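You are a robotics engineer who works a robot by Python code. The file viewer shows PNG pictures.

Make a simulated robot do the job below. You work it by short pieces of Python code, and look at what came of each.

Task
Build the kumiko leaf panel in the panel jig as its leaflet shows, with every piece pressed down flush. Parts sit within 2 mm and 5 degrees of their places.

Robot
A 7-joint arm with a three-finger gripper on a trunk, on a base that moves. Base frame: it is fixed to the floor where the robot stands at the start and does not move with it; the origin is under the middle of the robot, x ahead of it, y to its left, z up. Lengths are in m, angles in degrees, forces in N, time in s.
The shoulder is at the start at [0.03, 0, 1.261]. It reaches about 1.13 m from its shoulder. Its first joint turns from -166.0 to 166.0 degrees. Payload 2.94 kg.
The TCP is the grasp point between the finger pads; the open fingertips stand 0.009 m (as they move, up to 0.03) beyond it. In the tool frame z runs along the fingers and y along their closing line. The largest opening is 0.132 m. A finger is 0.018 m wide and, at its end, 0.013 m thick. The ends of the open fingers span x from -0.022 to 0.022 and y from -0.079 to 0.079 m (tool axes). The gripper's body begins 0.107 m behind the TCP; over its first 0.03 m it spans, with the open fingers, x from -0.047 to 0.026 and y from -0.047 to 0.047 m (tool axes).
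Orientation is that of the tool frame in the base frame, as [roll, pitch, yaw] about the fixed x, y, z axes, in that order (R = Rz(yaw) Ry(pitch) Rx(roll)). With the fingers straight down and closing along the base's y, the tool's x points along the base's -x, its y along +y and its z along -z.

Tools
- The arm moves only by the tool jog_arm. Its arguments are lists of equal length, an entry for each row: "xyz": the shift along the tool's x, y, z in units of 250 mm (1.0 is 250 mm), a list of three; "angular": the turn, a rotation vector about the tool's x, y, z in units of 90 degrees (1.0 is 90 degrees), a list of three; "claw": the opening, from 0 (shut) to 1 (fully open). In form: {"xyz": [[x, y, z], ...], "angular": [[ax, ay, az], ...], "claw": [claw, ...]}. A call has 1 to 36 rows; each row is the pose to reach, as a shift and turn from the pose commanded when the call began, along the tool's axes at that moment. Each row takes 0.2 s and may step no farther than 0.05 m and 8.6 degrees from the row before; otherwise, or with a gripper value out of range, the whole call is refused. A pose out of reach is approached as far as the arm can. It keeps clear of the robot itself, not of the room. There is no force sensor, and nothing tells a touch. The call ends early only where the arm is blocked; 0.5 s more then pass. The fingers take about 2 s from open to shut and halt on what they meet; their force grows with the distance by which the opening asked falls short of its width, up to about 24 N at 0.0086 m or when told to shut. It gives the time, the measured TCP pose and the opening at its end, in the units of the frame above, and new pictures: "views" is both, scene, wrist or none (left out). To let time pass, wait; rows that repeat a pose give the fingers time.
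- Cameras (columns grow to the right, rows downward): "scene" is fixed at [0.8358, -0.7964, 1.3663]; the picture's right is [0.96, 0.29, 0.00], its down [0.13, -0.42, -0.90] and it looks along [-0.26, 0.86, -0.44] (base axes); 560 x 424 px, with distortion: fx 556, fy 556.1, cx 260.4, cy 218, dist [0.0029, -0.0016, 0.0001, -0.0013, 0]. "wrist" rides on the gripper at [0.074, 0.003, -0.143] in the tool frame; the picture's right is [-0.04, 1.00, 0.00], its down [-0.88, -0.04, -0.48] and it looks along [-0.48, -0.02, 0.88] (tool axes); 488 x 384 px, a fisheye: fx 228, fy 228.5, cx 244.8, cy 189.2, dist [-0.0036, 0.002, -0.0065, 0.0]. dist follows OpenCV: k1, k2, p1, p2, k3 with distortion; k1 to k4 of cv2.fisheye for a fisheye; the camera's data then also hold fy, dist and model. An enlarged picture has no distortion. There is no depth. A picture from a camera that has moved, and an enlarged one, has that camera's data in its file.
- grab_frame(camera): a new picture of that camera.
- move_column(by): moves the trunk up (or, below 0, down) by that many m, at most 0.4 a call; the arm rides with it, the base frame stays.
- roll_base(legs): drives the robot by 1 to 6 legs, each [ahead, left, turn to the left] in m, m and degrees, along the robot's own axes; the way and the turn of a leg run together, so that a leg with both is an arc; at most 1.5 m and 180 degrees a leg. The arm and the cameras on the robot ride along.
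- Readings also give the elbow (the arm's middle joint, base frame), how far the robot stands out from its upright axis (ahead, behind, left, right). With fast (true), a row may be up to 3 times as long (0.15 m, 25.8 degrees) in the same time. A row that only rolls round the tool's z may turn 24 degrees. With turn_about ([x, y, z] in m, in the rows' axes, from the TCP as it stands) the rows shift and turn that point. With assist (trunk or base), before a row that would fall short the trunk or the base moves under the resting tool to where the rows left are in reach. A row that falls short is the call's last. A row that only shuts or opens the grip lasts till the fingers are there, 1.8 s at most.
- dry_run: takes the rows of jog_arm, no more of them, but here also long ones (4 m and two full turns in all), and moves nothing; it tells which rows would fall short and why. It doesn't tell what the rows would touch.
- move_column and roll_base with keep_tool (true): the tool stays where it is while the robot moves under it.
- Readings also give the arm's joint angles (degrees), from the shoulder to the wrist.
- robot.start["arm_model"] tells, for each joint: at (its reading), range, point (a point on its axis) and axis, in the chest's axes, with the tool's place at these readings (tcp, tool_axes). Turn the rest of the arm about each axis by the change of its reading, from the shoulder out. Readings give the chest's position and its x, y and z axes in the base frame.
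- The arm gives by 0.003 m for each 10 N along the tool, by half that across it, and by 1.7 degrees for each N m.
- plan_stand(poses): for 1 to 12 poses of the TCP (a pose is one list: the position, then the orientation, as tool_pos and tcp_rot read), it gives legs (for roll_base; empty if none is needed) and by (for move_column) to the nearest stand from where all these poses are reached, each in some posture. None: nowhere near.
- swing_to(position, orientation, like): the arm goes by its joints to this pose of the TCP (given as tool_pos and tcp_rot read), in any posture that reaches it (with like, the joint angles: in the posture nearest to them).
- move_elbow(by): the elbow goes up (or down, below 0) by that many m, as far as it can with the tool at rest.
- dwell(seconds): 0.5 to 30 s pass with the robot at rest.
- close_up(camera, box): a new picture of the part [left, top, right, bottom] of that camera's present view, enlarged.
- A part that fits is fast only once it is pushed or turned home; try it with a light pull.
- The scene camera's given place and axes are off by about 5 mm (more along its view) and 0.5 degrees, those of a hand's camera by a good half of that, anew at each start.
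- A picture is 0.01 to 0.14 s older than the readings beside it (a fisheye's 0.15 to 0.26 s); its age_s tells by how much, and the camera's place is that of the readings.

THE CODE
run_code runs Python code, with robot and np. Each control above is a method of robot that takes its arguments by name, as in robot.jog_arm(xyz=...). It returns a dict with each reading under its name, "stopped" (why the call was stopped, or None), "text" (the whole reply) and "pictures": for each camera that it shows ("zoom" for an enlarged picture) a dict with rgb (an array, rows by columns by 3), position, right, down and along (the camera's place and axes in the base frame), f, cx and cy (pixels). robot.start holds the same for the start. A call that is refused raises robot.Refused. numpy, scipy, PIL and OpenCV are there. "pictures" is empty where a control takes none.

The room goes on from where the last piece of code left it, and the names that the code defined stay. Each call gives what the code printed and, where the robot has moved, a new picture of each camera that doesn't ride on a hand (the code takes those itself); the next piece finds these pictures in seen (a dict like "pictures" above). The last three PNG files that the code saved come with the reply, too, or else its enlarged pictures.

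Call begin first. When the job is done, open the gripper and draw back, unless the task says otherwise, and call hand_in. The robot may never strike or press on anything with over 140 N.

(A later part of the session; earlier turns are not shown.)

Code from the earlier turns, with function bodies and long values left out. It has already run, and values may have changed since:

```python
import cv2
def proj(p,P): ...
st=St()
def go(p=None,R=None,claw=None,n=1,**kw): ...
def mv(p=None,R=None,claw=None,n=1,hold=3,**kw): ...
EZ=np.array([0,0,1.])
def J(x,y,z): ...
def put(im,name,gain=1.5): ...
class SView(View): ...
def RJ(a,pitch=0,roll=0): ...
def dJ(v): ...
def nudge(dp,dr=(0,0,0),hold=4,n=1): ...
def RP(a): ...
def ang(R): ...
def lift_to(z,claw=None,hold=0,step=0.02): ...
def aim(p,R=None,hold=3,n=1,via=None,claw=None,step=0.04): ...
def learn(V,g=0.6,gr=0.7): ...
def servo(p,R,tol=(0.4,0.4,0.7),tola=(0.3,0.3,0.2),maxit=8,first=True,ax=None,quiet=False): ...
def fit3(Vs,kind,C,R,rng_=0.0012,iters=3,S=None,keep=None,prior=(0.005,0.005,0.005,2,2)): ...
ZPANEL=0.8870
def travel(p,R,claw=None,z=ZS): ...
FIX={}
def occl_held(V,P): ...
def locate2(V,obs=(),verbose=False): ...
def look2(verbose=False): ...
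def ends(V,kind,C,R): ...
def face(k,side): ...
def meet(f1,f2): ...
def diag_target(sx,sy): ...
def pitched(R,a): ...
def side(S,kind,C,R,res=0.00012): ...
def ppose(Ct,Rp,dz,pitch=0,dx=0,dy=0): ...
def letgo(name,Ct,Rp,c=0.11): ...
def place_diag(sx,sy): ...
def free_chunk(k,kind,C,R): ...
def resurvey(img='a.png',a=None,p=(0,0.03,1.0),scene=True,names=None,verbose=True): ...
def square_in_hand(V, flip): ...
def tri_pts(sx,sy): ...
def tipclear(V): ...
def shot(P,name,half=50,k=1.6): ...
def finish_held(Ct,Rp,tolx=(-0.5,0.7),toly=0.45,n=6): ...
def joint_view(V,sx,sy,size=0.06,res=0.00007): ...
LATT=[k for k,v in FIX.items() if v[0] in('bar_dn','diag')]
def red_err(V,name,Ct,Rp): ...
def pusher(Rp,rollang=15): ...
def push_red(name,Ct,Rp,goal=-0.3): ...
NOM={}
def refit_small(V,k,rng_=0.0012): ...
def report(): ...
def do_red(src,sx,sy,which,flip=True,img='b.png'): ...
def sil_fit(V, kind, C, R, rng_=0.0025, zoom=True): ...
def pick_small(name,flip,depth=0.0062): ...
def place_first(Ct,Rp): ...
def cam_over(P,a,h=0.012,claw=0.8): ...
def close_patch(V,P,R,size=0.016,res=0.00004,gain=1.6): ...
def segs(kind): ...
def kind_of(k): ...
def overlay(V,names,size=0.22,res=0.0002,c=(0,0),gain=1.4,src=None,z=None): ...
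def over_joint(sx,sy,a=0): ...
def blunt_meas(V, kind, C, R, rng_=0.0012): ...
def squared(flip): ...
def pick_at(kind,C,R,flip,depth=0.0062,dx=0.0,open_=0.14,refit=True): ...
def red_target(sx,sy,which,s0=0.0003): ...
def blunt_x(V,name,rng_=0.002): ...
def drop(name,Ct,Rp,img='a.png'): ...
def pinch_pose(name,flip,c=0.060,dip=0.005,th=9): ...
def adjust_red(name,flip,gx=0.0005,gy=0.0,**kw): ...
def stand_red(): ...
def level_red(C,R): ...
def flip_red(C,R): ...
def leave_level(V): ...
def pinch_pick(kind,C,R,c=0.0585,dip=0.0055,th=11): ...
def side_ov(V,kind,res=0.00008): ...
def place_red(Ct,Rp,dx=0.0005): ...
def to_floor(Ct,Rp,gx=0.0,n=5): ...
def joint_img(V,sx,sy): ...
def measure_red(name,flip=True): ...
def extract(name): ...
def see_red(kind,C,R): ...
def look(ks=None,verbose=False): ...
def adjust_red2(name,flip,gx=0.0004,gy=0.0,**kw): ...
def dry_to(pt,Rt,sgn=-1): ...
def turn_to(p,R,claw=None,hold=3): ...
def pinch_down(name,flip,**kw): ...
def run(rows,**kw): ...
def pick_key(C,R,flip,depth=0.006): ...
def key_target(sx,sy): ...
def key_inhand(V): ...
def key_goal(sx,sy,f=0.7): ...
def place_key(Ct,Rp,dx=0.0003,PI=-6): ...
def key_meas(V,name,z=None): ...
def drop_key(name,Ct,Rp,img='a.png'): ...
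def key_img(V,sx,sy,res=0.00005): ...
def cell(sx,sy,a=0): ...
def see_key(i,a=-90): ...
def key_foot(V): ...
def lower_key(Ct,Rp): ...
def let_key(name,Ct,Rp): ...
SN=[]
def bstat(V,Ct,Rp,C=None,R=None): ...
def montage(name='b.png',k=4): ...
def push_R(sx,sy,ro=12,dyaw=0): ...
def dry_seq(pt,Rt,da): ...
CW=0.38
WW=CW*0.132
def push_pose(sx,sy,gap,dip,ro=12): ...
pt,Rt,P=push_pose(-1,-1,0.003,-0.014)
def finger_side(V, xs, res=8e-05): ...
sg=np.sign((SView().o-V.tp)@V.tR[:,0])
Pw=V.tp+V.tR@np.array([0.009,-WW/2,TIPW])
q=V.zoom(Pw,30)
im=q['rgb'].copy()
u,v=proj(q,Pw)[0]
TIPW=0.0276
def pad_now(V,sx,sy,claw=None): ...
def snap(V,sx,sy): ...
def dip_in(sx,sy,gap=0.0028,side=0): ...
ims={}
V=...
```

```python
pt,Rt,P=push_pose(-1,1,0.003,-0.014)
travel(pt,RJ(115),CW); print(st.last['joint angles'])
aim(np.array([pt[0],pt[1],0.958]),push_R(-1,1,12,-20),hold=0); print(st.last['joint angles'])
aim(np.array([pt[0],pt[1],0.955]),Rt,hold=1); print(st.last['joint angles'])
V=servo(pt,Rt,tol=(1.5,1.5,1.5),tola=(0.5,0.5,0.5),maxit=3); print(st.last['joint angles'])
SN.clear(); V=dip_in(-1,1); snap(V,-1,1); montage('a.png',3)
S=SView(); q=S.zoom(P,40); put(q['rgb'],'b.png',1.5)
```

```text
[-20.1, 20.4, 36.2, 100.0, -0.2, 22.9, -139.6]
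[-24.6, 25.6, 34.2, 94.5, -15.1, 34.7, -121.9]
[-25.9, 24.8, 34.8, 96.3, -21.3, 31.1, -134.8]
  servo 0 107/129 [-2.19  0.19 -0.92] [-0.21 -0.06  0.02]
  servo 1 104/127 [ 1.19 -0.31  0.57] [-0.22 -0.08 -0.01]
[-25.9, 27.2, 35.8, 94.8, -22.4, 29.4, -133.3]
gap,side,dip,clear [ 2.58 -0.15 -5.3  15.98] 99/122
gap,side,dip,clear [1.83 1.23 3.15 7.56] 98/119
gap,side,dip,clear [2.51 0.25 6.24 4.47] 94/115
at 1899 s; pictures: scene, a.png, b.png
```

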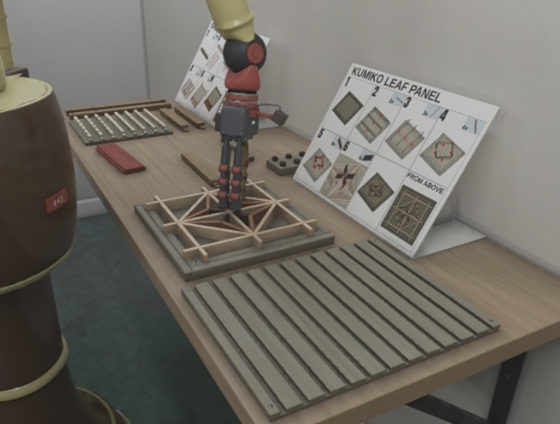

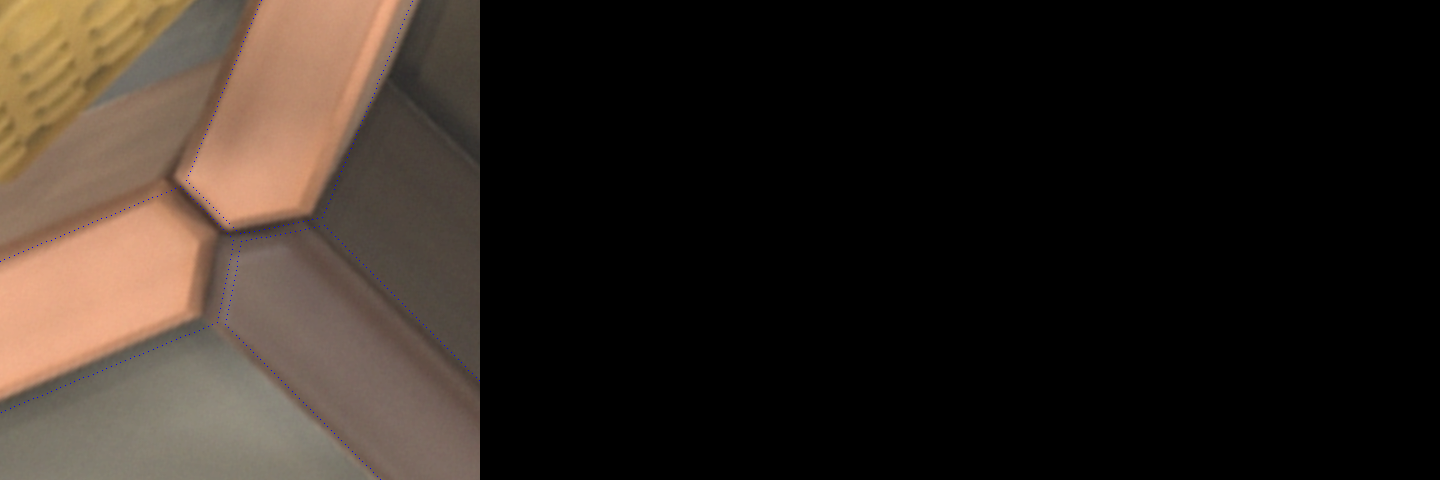

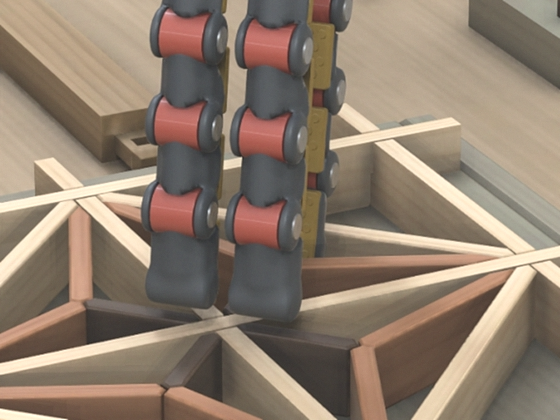

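```python
def close_to(V,sx,sy,gap):
    g=pad_now(V,sx,sy)[0]; c=st.claw-2*(g-gap)/0.978/132
    go(claw=c); mv(hold=2); V=look(); print('claw',round(c,4),st.last['gripper_width'],np.round(pad_now(V,sx,sy),2),V.ok); snap(V,sx,sy); return V
V=close_to(V,-1,1,0.5); V=close_to(V,-1,1,0.0); montage('a.png',3)
```

```text
claw 0.3489 0.0455 [ 0.97 -0.11  5.98  3.46] 94/112
claw 0.3338 0.0433 [0.05 0.66 5.88 3.29] 94/114
at 1902 s; pictures: scene, a.png
```

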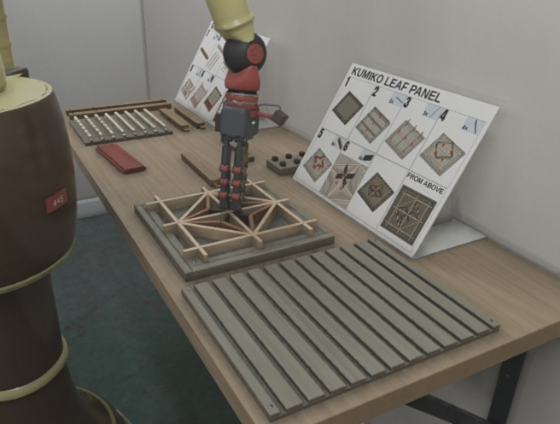

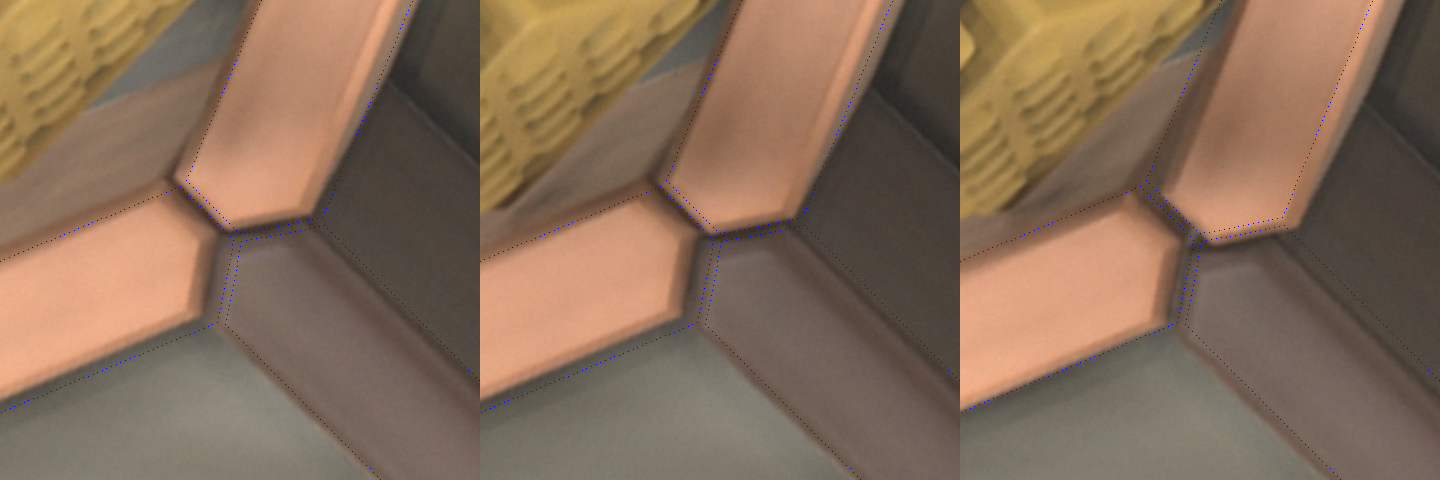

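```python
go(claw=CW+0.005); mv(hold=1); nudge(-st.R[:,2]*0.014,n=3,hold=0); lift_to(0.965); mv(None,st.roff@RJ(110),hold=0)
V=cell(-1,1)
```

```text
R-+A blunt end off nominal [-0.19 -1.05] yaw 1.49 [ 0.06 -0.  ] [ 8.5 11.6]
   R-+B blunt end off nominal [0.8 0. ] yaw -0.36 [-0.32 -0.01] [5.9 6.1]
89/94
at 1912 s; pictures: scene, a.png
```

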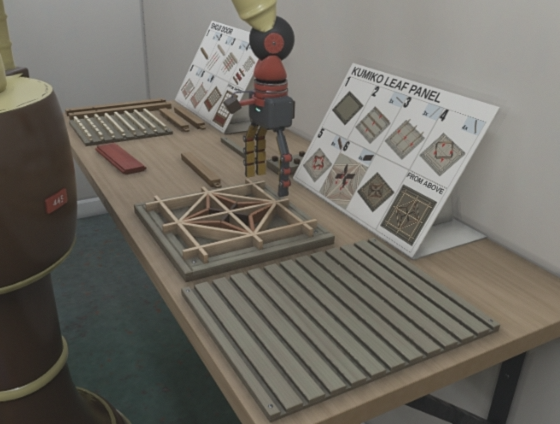

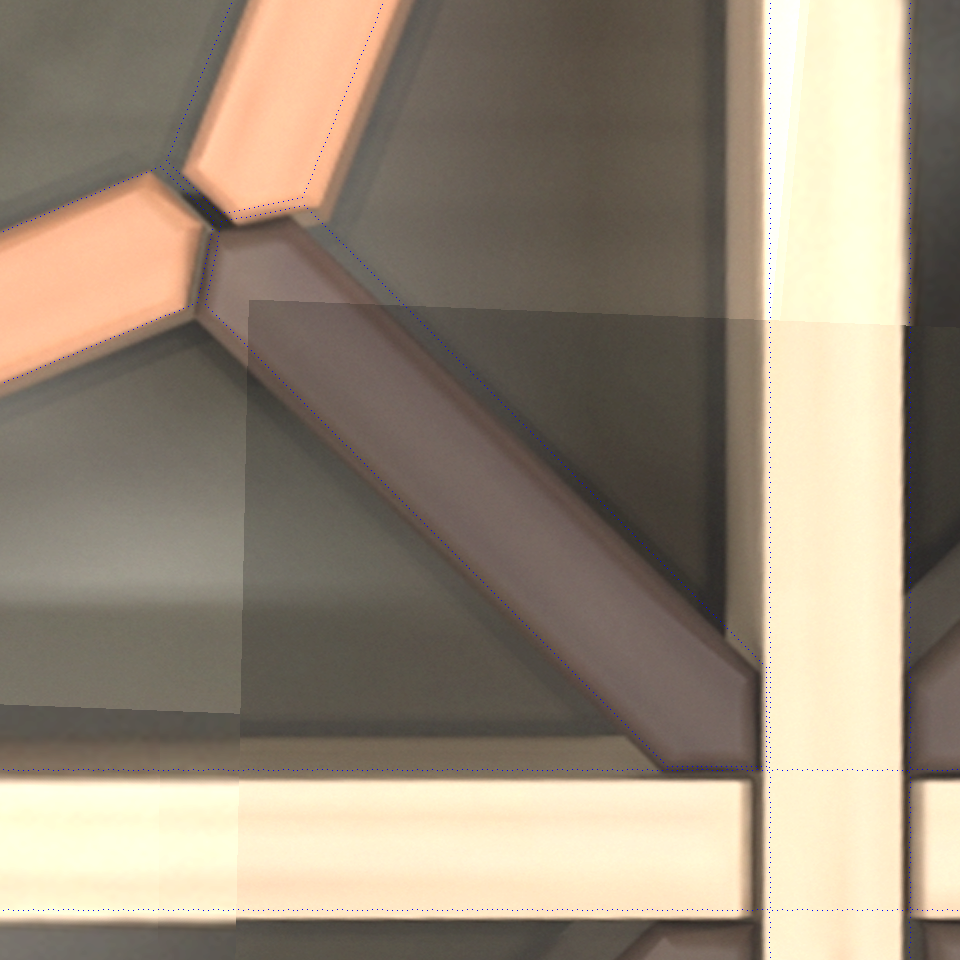

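```python
FIX['K-+']=('key',NOM['K-+'][0]+NOM['K-+'][1]@np.array([0.0,-0.0006,0]),RP(-45+0.8))
r=robot.close_up(camera='scene',box=[295,135,385,215]); a=r['pictures']['zoom']['rgb']
r=robot.close_up(camera='scene',box=[345,160,445,250]); b=r['pictures']['zoom']['rgb']
put(a,'a.png',1.8); put(b,'b.png',1.8)
```

```text
at 1912 s; pictures: a.png, b.png
```

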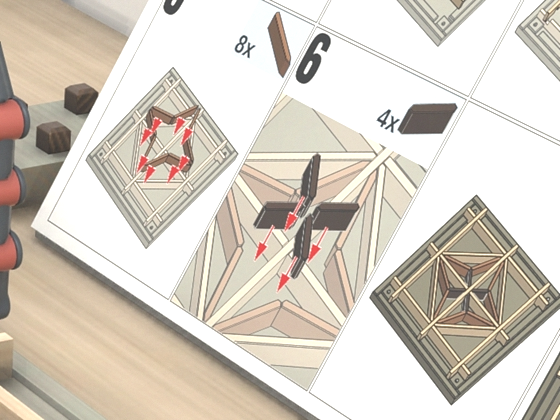

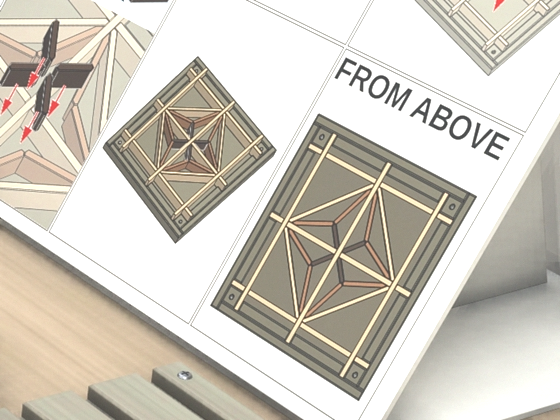

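```python
def survey_all():
    travel(J(0,0.03,1.0),RJ(0),1.0,z=1.0); mv(hold=4); V=look(ks=(0,1,2,3)); learn(V,1,1)
    g=np.linspace(-0.085,0.085,3); V.cover([J(x,y,ZPANEL) for x in g for y in g],42); S=SView()
    for k in list(FIX):
        kind,C,R=FIX[k]; C0,R0=NOM[k]
        C2,R2,info=fit3([V,S],kind,C,R,keep=free_chunk(k,kind,C,R),prior=(0.0003 if k not in LATT else 0.001,0.005,0.005,2,2))
        print(' ',k,'off',np.round(R0.T@(C2-C0)*1000,2),'yaw %.2f pitch %.2f'%((ang(R2)-ang(R0)+90)%180-90,np.degrees(np.arcsin(R2[2,0]))),info['inl'],info['n'])
        if k in LATT: C2=C2.copy(); C2[2]=ZPANEL; FIX[k]=(kind,C2,RP(ang(R2)))
    return V,S
FIX['R++B']=('red',NOM['R++B'][0]+NOM['R++B'][1]@np.array([0.0004,0,0]),RP(ang(NOM['R++B'][1])+0.3))
FIX['K--']=('key',NOM['K--'][0]+NOM['K--'][1]@np.array([-0.0005,0.0003,0]),RP(45-1.0))
FIX['K+-']=('key',NOM['K+-'][0]+NOM['K+-'][1]@np.array([-0.0005,-0.0002,0]),RP(135-0.3))
V,S=survey_all()
q=S.zoom(J(0,0,ZPANEL),46); put(q['rgb'],'a.png',2)
```

```text
('y', -0.106) off [-0.31 -0.22  0.06] yaw -0.09 pitch 0.01 112 112
  ('y', 0) off [-0.56 -0.35 -0.2 ] yaw -0.02 pitch 0.06 90 92
  ('y', 0.106) off [-0.44 -0.2   0.01] yaw -0.08 pitch 0.01 97 98
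  ('x', -0.106) off [-0.22  0.38 -0.04] yaw -0.04 pitch 0.04 91 91
  ('x', 0) off [-0.34  0.35  0.03] yaw -0.00 pitch 0.01 89 89
  ('x', 0.106) off [-0.45  0.15  0.11] yaw 0.01 pitch 0.00 101 101
  D-+ off [ 0.14  0.3  -0.21] yaw -0.11 pitch 0.13 40 52
  D+- off [ 0.05 -0.32 -0.21] yaw -0.21 pitch 0.03 37 52
  D++ off [ 0.06 -0.02 -0.49] yaw 0.06 pitch -0.10 49 52
  D-- off [-0.02  0.5  -0.52] yaw 0.11 pitch 0.01 51 52
  R++B off [ 0.4   0.01 -0.5 ] yaw 0.45 pitch -0.31 24 24
  R-+A off [-0.2  -0.23 -0.32] yaw 1.19 pitch 0.87 17 24
  R--B off [ 0.75  0.6  -4.37] yaw -0.06 pitch -0.47 20 24
  R+-A off [ 0.83  0.46 -0.43] yaw -0.94 pitch -0.32 17 26
  R+-B off [ 0.62 -0.45 -0.4 ] yaw -0.09 pitch 0.09 24 24
  R++A off [-0.31 -0.2  -0.41] yaw -0.18 pitch 0.05 19 22
  R-+B off [ 0.8  -0.2  -0.51] yaw -0.47 pitch -0.05 19 24
  R--A off [-0.28 -0.23 -0.36] yaw -0.20 pitch -0.16 19 22
  K-- off [-0.51 -0.53  0.14] yaw -1.07 pitch -0.63 6 10
  K+- off [-0.5  -0.68 -0.66] yaw -1.11 pitch 2.34 8 12
  K-+ off [ 0.   -0.62 -0.16] yaw -0.27 pitch 0.68 8 10
  K++ off [-0.   -0.18 -0.69] yaw -1.31 pitch -0.27 5 7
at 1916 s; pictures: scene, a.png
```

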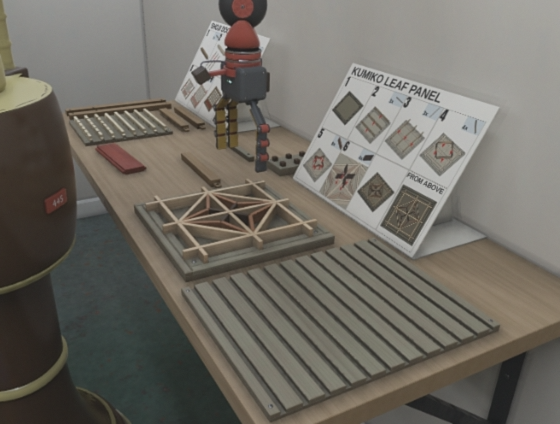

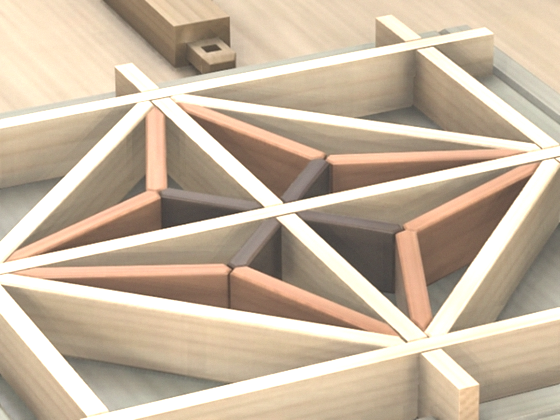

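```python
TC=0.0250
def press(x,y,a,over=0.0036,first=False):
    Rt=RJ(a); p=J(x,y,ZPANEL+TC)
    travel(p,Rt,0.0,z=0.935)
    if first: go(claw=0.0); mv(hold=2)
    V=servo(p+EZ*0.005,Rt,tol=(2,2,1.0),tola=(0.5,0.5,1.0),maxit=3,quiet=True); z0=V.tp[2]; c0=st.p[2]
    nudge(-EZ*(z0-p[2]+over),n=5,hold=3); V=look(); give=(c0-st.p[2])-(z0-V.tp[2])
    print('press',x,y,'tool above panel %.2f'%((V.tp[2]-ZPANEL)*1000),'give %.1f'%(give*1000),np.round(dJ(V.tp-p)[:2]*1000,1),V.ok)
    nudge(EZ*0.010,n=4,hold=0)
    return V
V=press(0.106,0.106,0,first=True)
V=press(-0.106,0.106,0); V=press(-0.106,-0.106,0); V=press(0.106,-0.106,0)
```

```text
press 0.106 0.106 tool above panel 23.87 give 2.5 [-0.4 -0.5] 53/53
press -0.106 0.106 tool above panel 24.58 give 3.2 [ 1.5 -0.2] 47/53
press -0.106 -0.106 tool above panel 23.97 give 2.6 [ 3.1 -1. ] 28/29
press 0.106 -0.106 tool above panel 24.64 give 3.2 [-0.4 -0.5] 27/28
at 1947 s; pictures: scene, 6611_zoom.png, 6612_zoom.png, 6613_zoom.png
```

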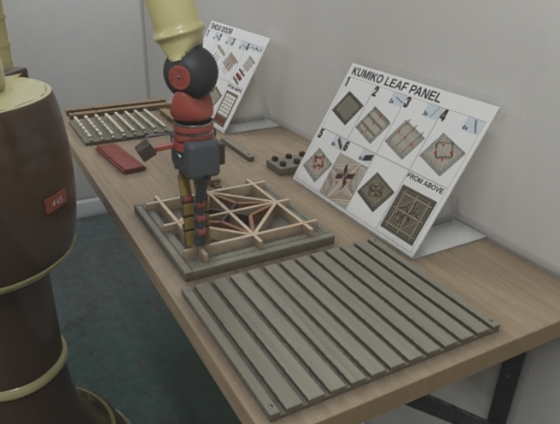

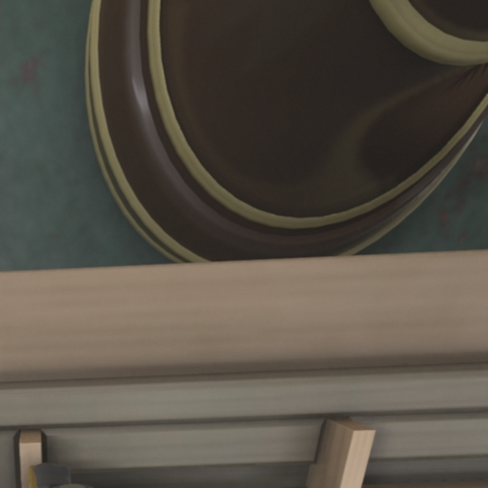

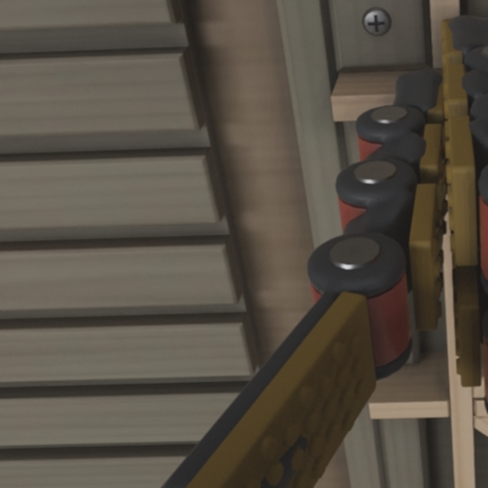

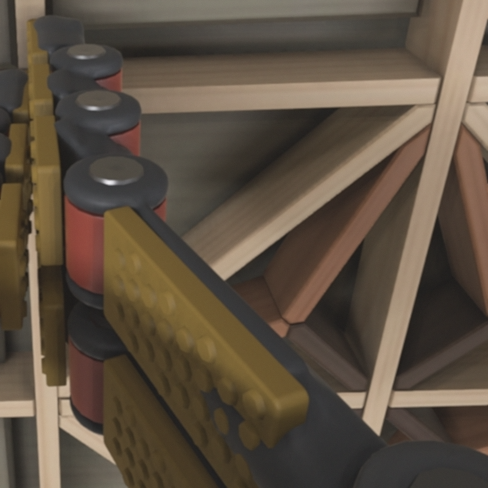

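```python
V=press(0.087,0,0); V=press(-0.087,0,0); V=press(0,0.087,-90); V=press(0,-0.087,-90)
r=0.0275/np.sqrt(2)
V=press(-r,-r,-45); V=press(r,r,-45); V=press(r,-r,45); V=press(-r,r,45)
put(seen['scene']['rgb'],'a.png')
```

```text
press 0.087 0 tool above panel 24.70 give 3.3 [-0.7 -0.3] 61/73
press -0.087 0 tool above panel 24.56 give 3.2 [-0.8 -1.2] 66/76
press 0 0.087 tool above panel 24.81 give 3.4 [-0.1  1.2] 68/76
press 0 -0.087 tool above panel 24.79 give 3.4 [-0.1 -1. ] 61/72
press -0.019445436482630057 -0.019445436482630057 tool above panel 24.84 give 3.4 [ 0.5 -0.5] 82/99
press 0.019445436482630057 0.019445436482630057 tool above panel 24.81 give 3.4 [0.9 1. ] 81/113
press 0.019445436482630057 -0.019445436482630057 tool above panel 24.82 give 3.4 [-0.6 -0.4] 79/98
press -0.019445436482630057 0.019445436482630057 tool above panel 24.78 give 3.4 [-1.2  0.6] 94/113
at 2009 s; pictures: scene, a.png
```

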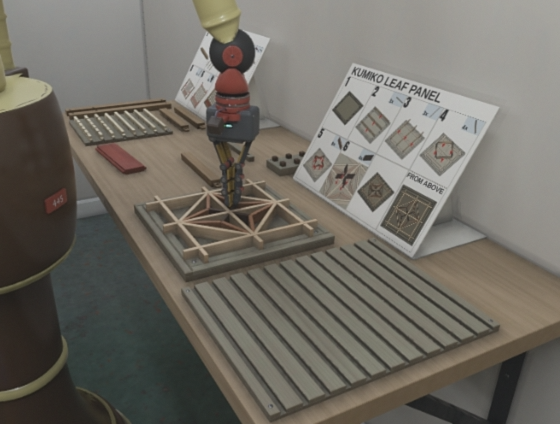

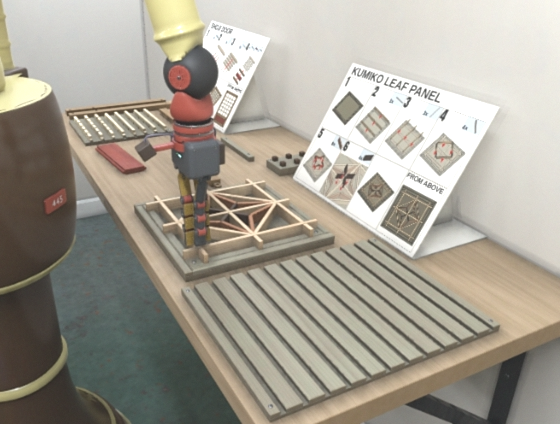

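```python
V=resurvey('c.png',scene=False,names=LATT,verbose=False); print(V.ok)
for k in LATT:
    kind,C,R=FIX[k]; print(k,np.round(dJ(C-NOM[k][0])[:2]*1000,2),round((ang(R)-ang(NOM[k][1])+90)%180-90,2))
def cells():
    ims={}
    for s in ((-1,1),(1,1),(-1,-1),(1,-1)):
        n='+-'[s[0]<0]+'+-'[s[1]<0]; V=cam_over(J(s[0]*0.028,s[1]*0.028,ZPANEL),0,0.03,0.8); learn(V,0.7,0.7); print(n,V.ok)
        blunt_x(V,'R'+n+'A'); blunt_x(V,'R'+n+'B'); ims[s]=key_img(V,*s,res=0.00007)
    put(np.vstack([np.hstack([ims[(-1,1)],ims[(1,1)]]),np.hstack([ims[(-1,-1)],ims[(1,-1)]])]),'a.png',1)
cells()
```

```text
3
('y', -0.106) [-0.09  0.15] -0.04
('y', 0) [0.26 0.33] 0.02
('y', 0.106) [-0.44  0.25] 0.03
('x', -0.106) [0.13 0.29] -0.08
('x', 0) [0.22 0.46] -0.05
('x', 0.106) [0.29 0.25] -0.05
D-+ [0.13 0.07] -0.01
D+- [ 0.16 -0.09] -0.24
D++ [0.18 0.26] 0.01
D-- [0.04 0.02] 0.04
-+ 92/98
   R-+A blunt end off nominal [-0.25 -0.77] yaw 0.92 [ 0.34 -0.  ] [7.9 7.9]
   R-+B blunt end off nominal [ 0.07 -0.32] yaw -0.04 [ 0.14 -0.  ] [8.3 8.1]
++ 94/97
   R++A blunt end off nominal [ 0.59 -0.55] yaw 0.1 [-0.    0.17] [11.8  5.8]
   R++B blunt end off nominal [ 0.11 -0.02] yaw 0.35 [0.17 0.  ] [6.2 9.4]
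-- 119/121
   R--A blunt end off nominal [-0.11 -0.25] yaw -0.04 [ 0.02 -0.01] [5.5 5.9]
   R--B blunt end off nominal [0.71 0.53] yaw -0.49 [-0.01 -0.2 ] [5.2 5.4]
+- 112/115
   R+-A blunt end off nominal [0.13 0.75] yaw -0.71 [ 0.04 -0.03] [6.2 6.1]
   R+-B blunt end off nominal [ 0.81 -0.13] yaw -0.21 [-0.03 -0.03] [4.9 5.6]
at 2024 s; pictures: scene, c.png, a.png
```

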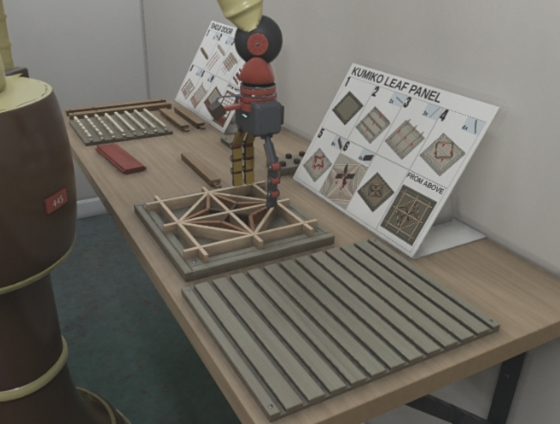

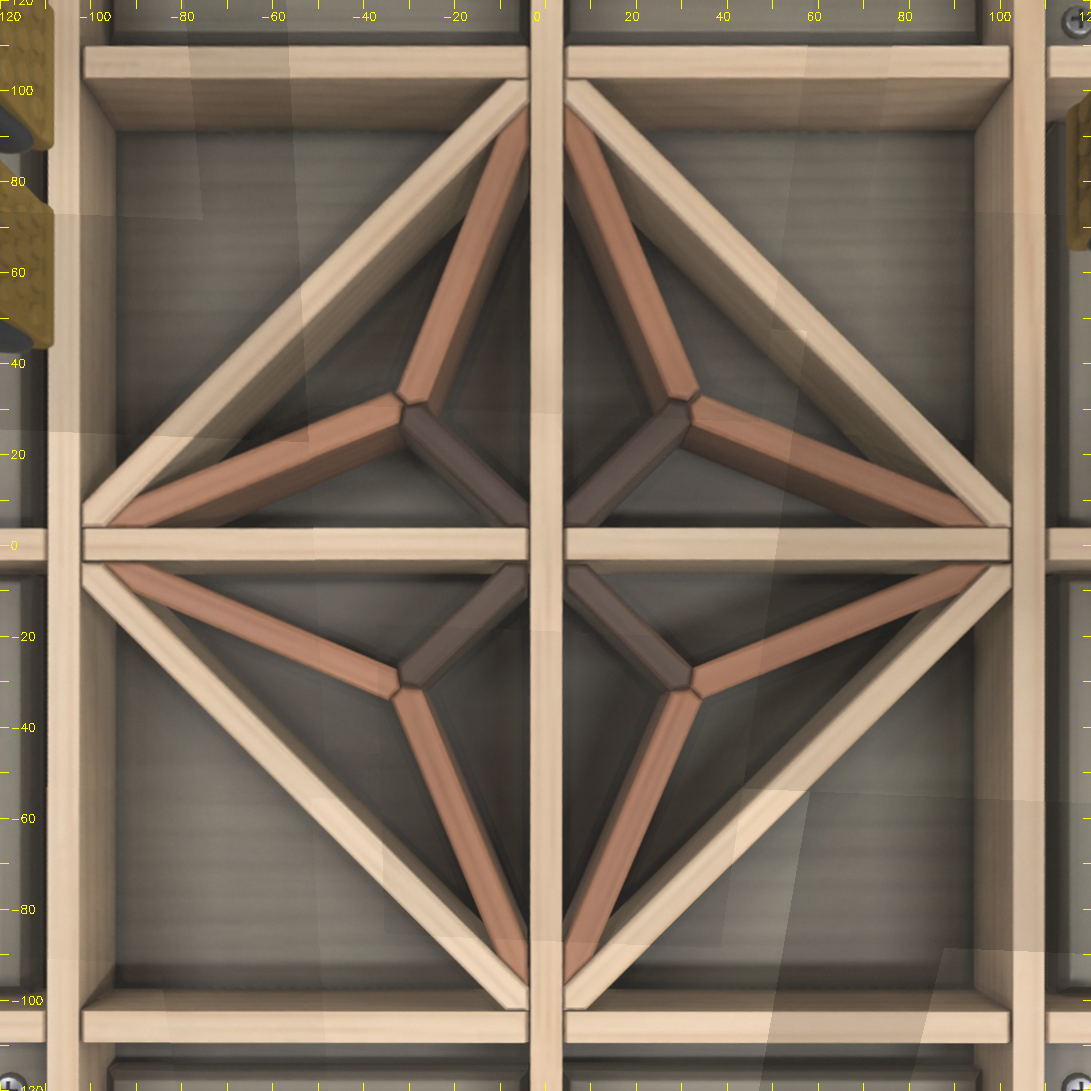

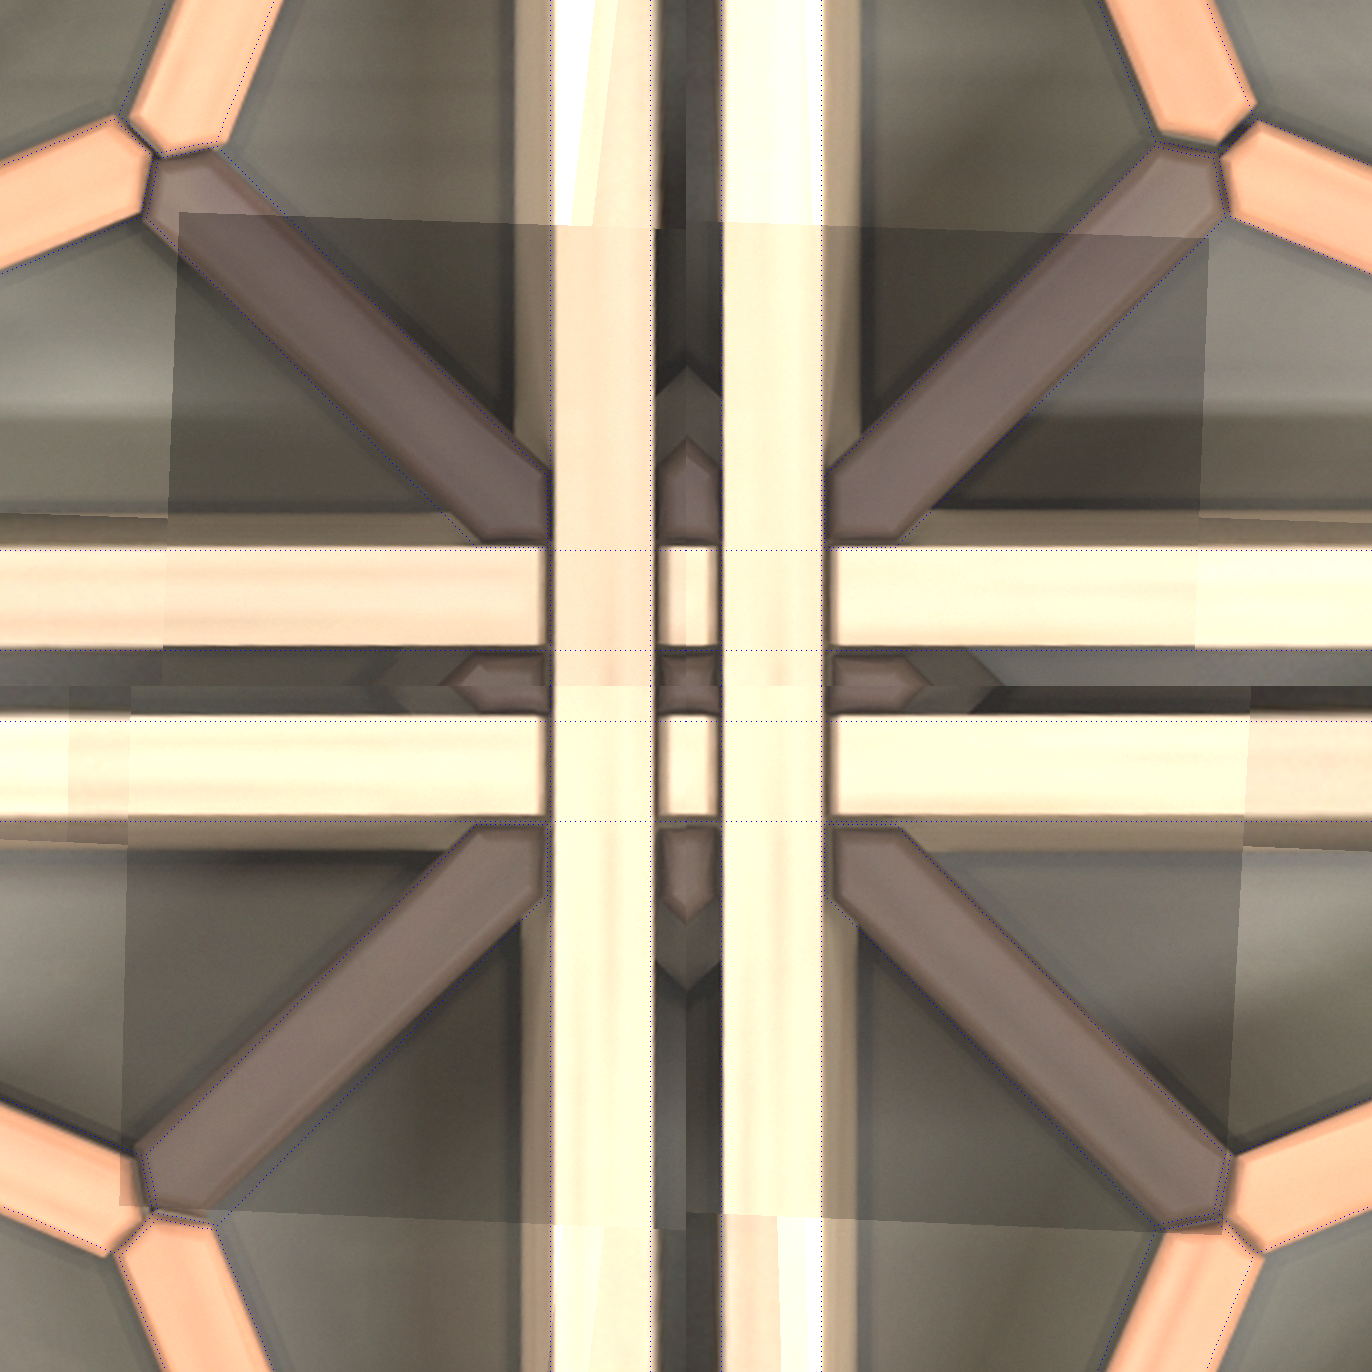

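```python
lift_to(1.02); mv(J(0.05,-0.12,1.10),RJ(20),1.0,hold=0); mv(J(0.17,-0.25,1.15),RJ(45),1.0,hold=4)
st.last=robot.dwell(seconds=2)
a=robot.start['pictures']['scene']['rgb']; b=robot.grab_frame(camera='scene')['pictures']['scene']['rgb']
put(np.hstack([a,b]),'a.png',1.1)
S=SView(); q=S.zoom(J(0,0,ZPANEL),105); put(q['rgb'],'b.png',2)
print(st.last['tool_pos'],st.last['gripper_width'])
```

```text
[0.4363, -0.1568, 1.1493] 0.1319
at 2032 s; pictures: scene, a.png, b.png
```

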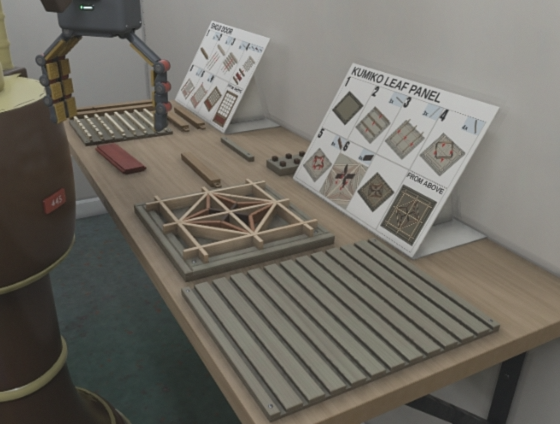

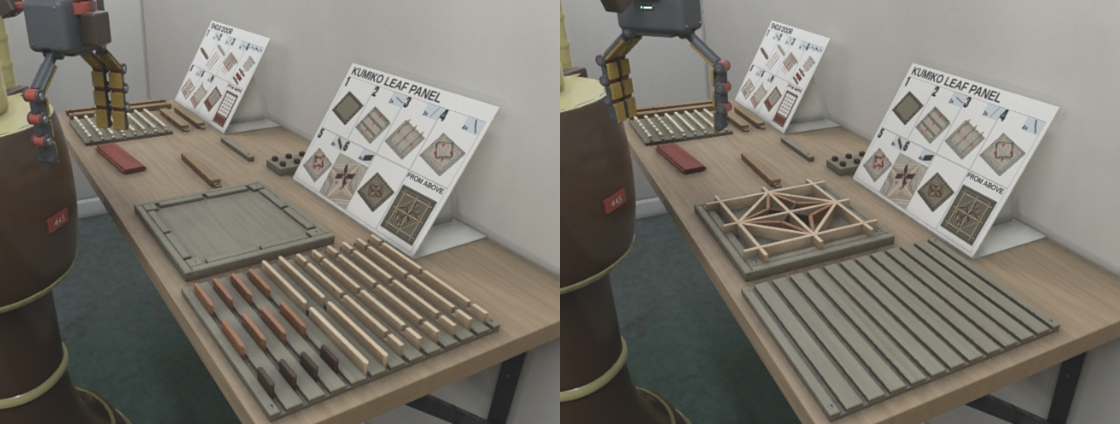

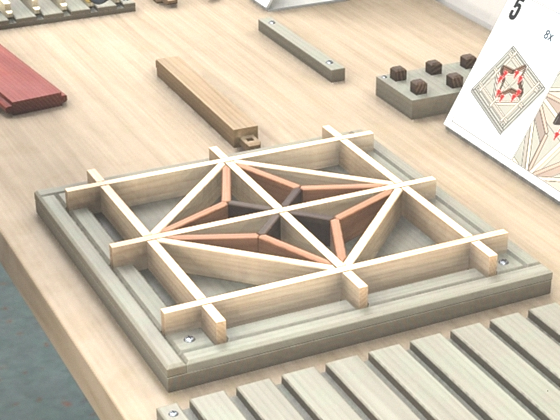

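Request:
hand_in()

```text
Handed in.
```

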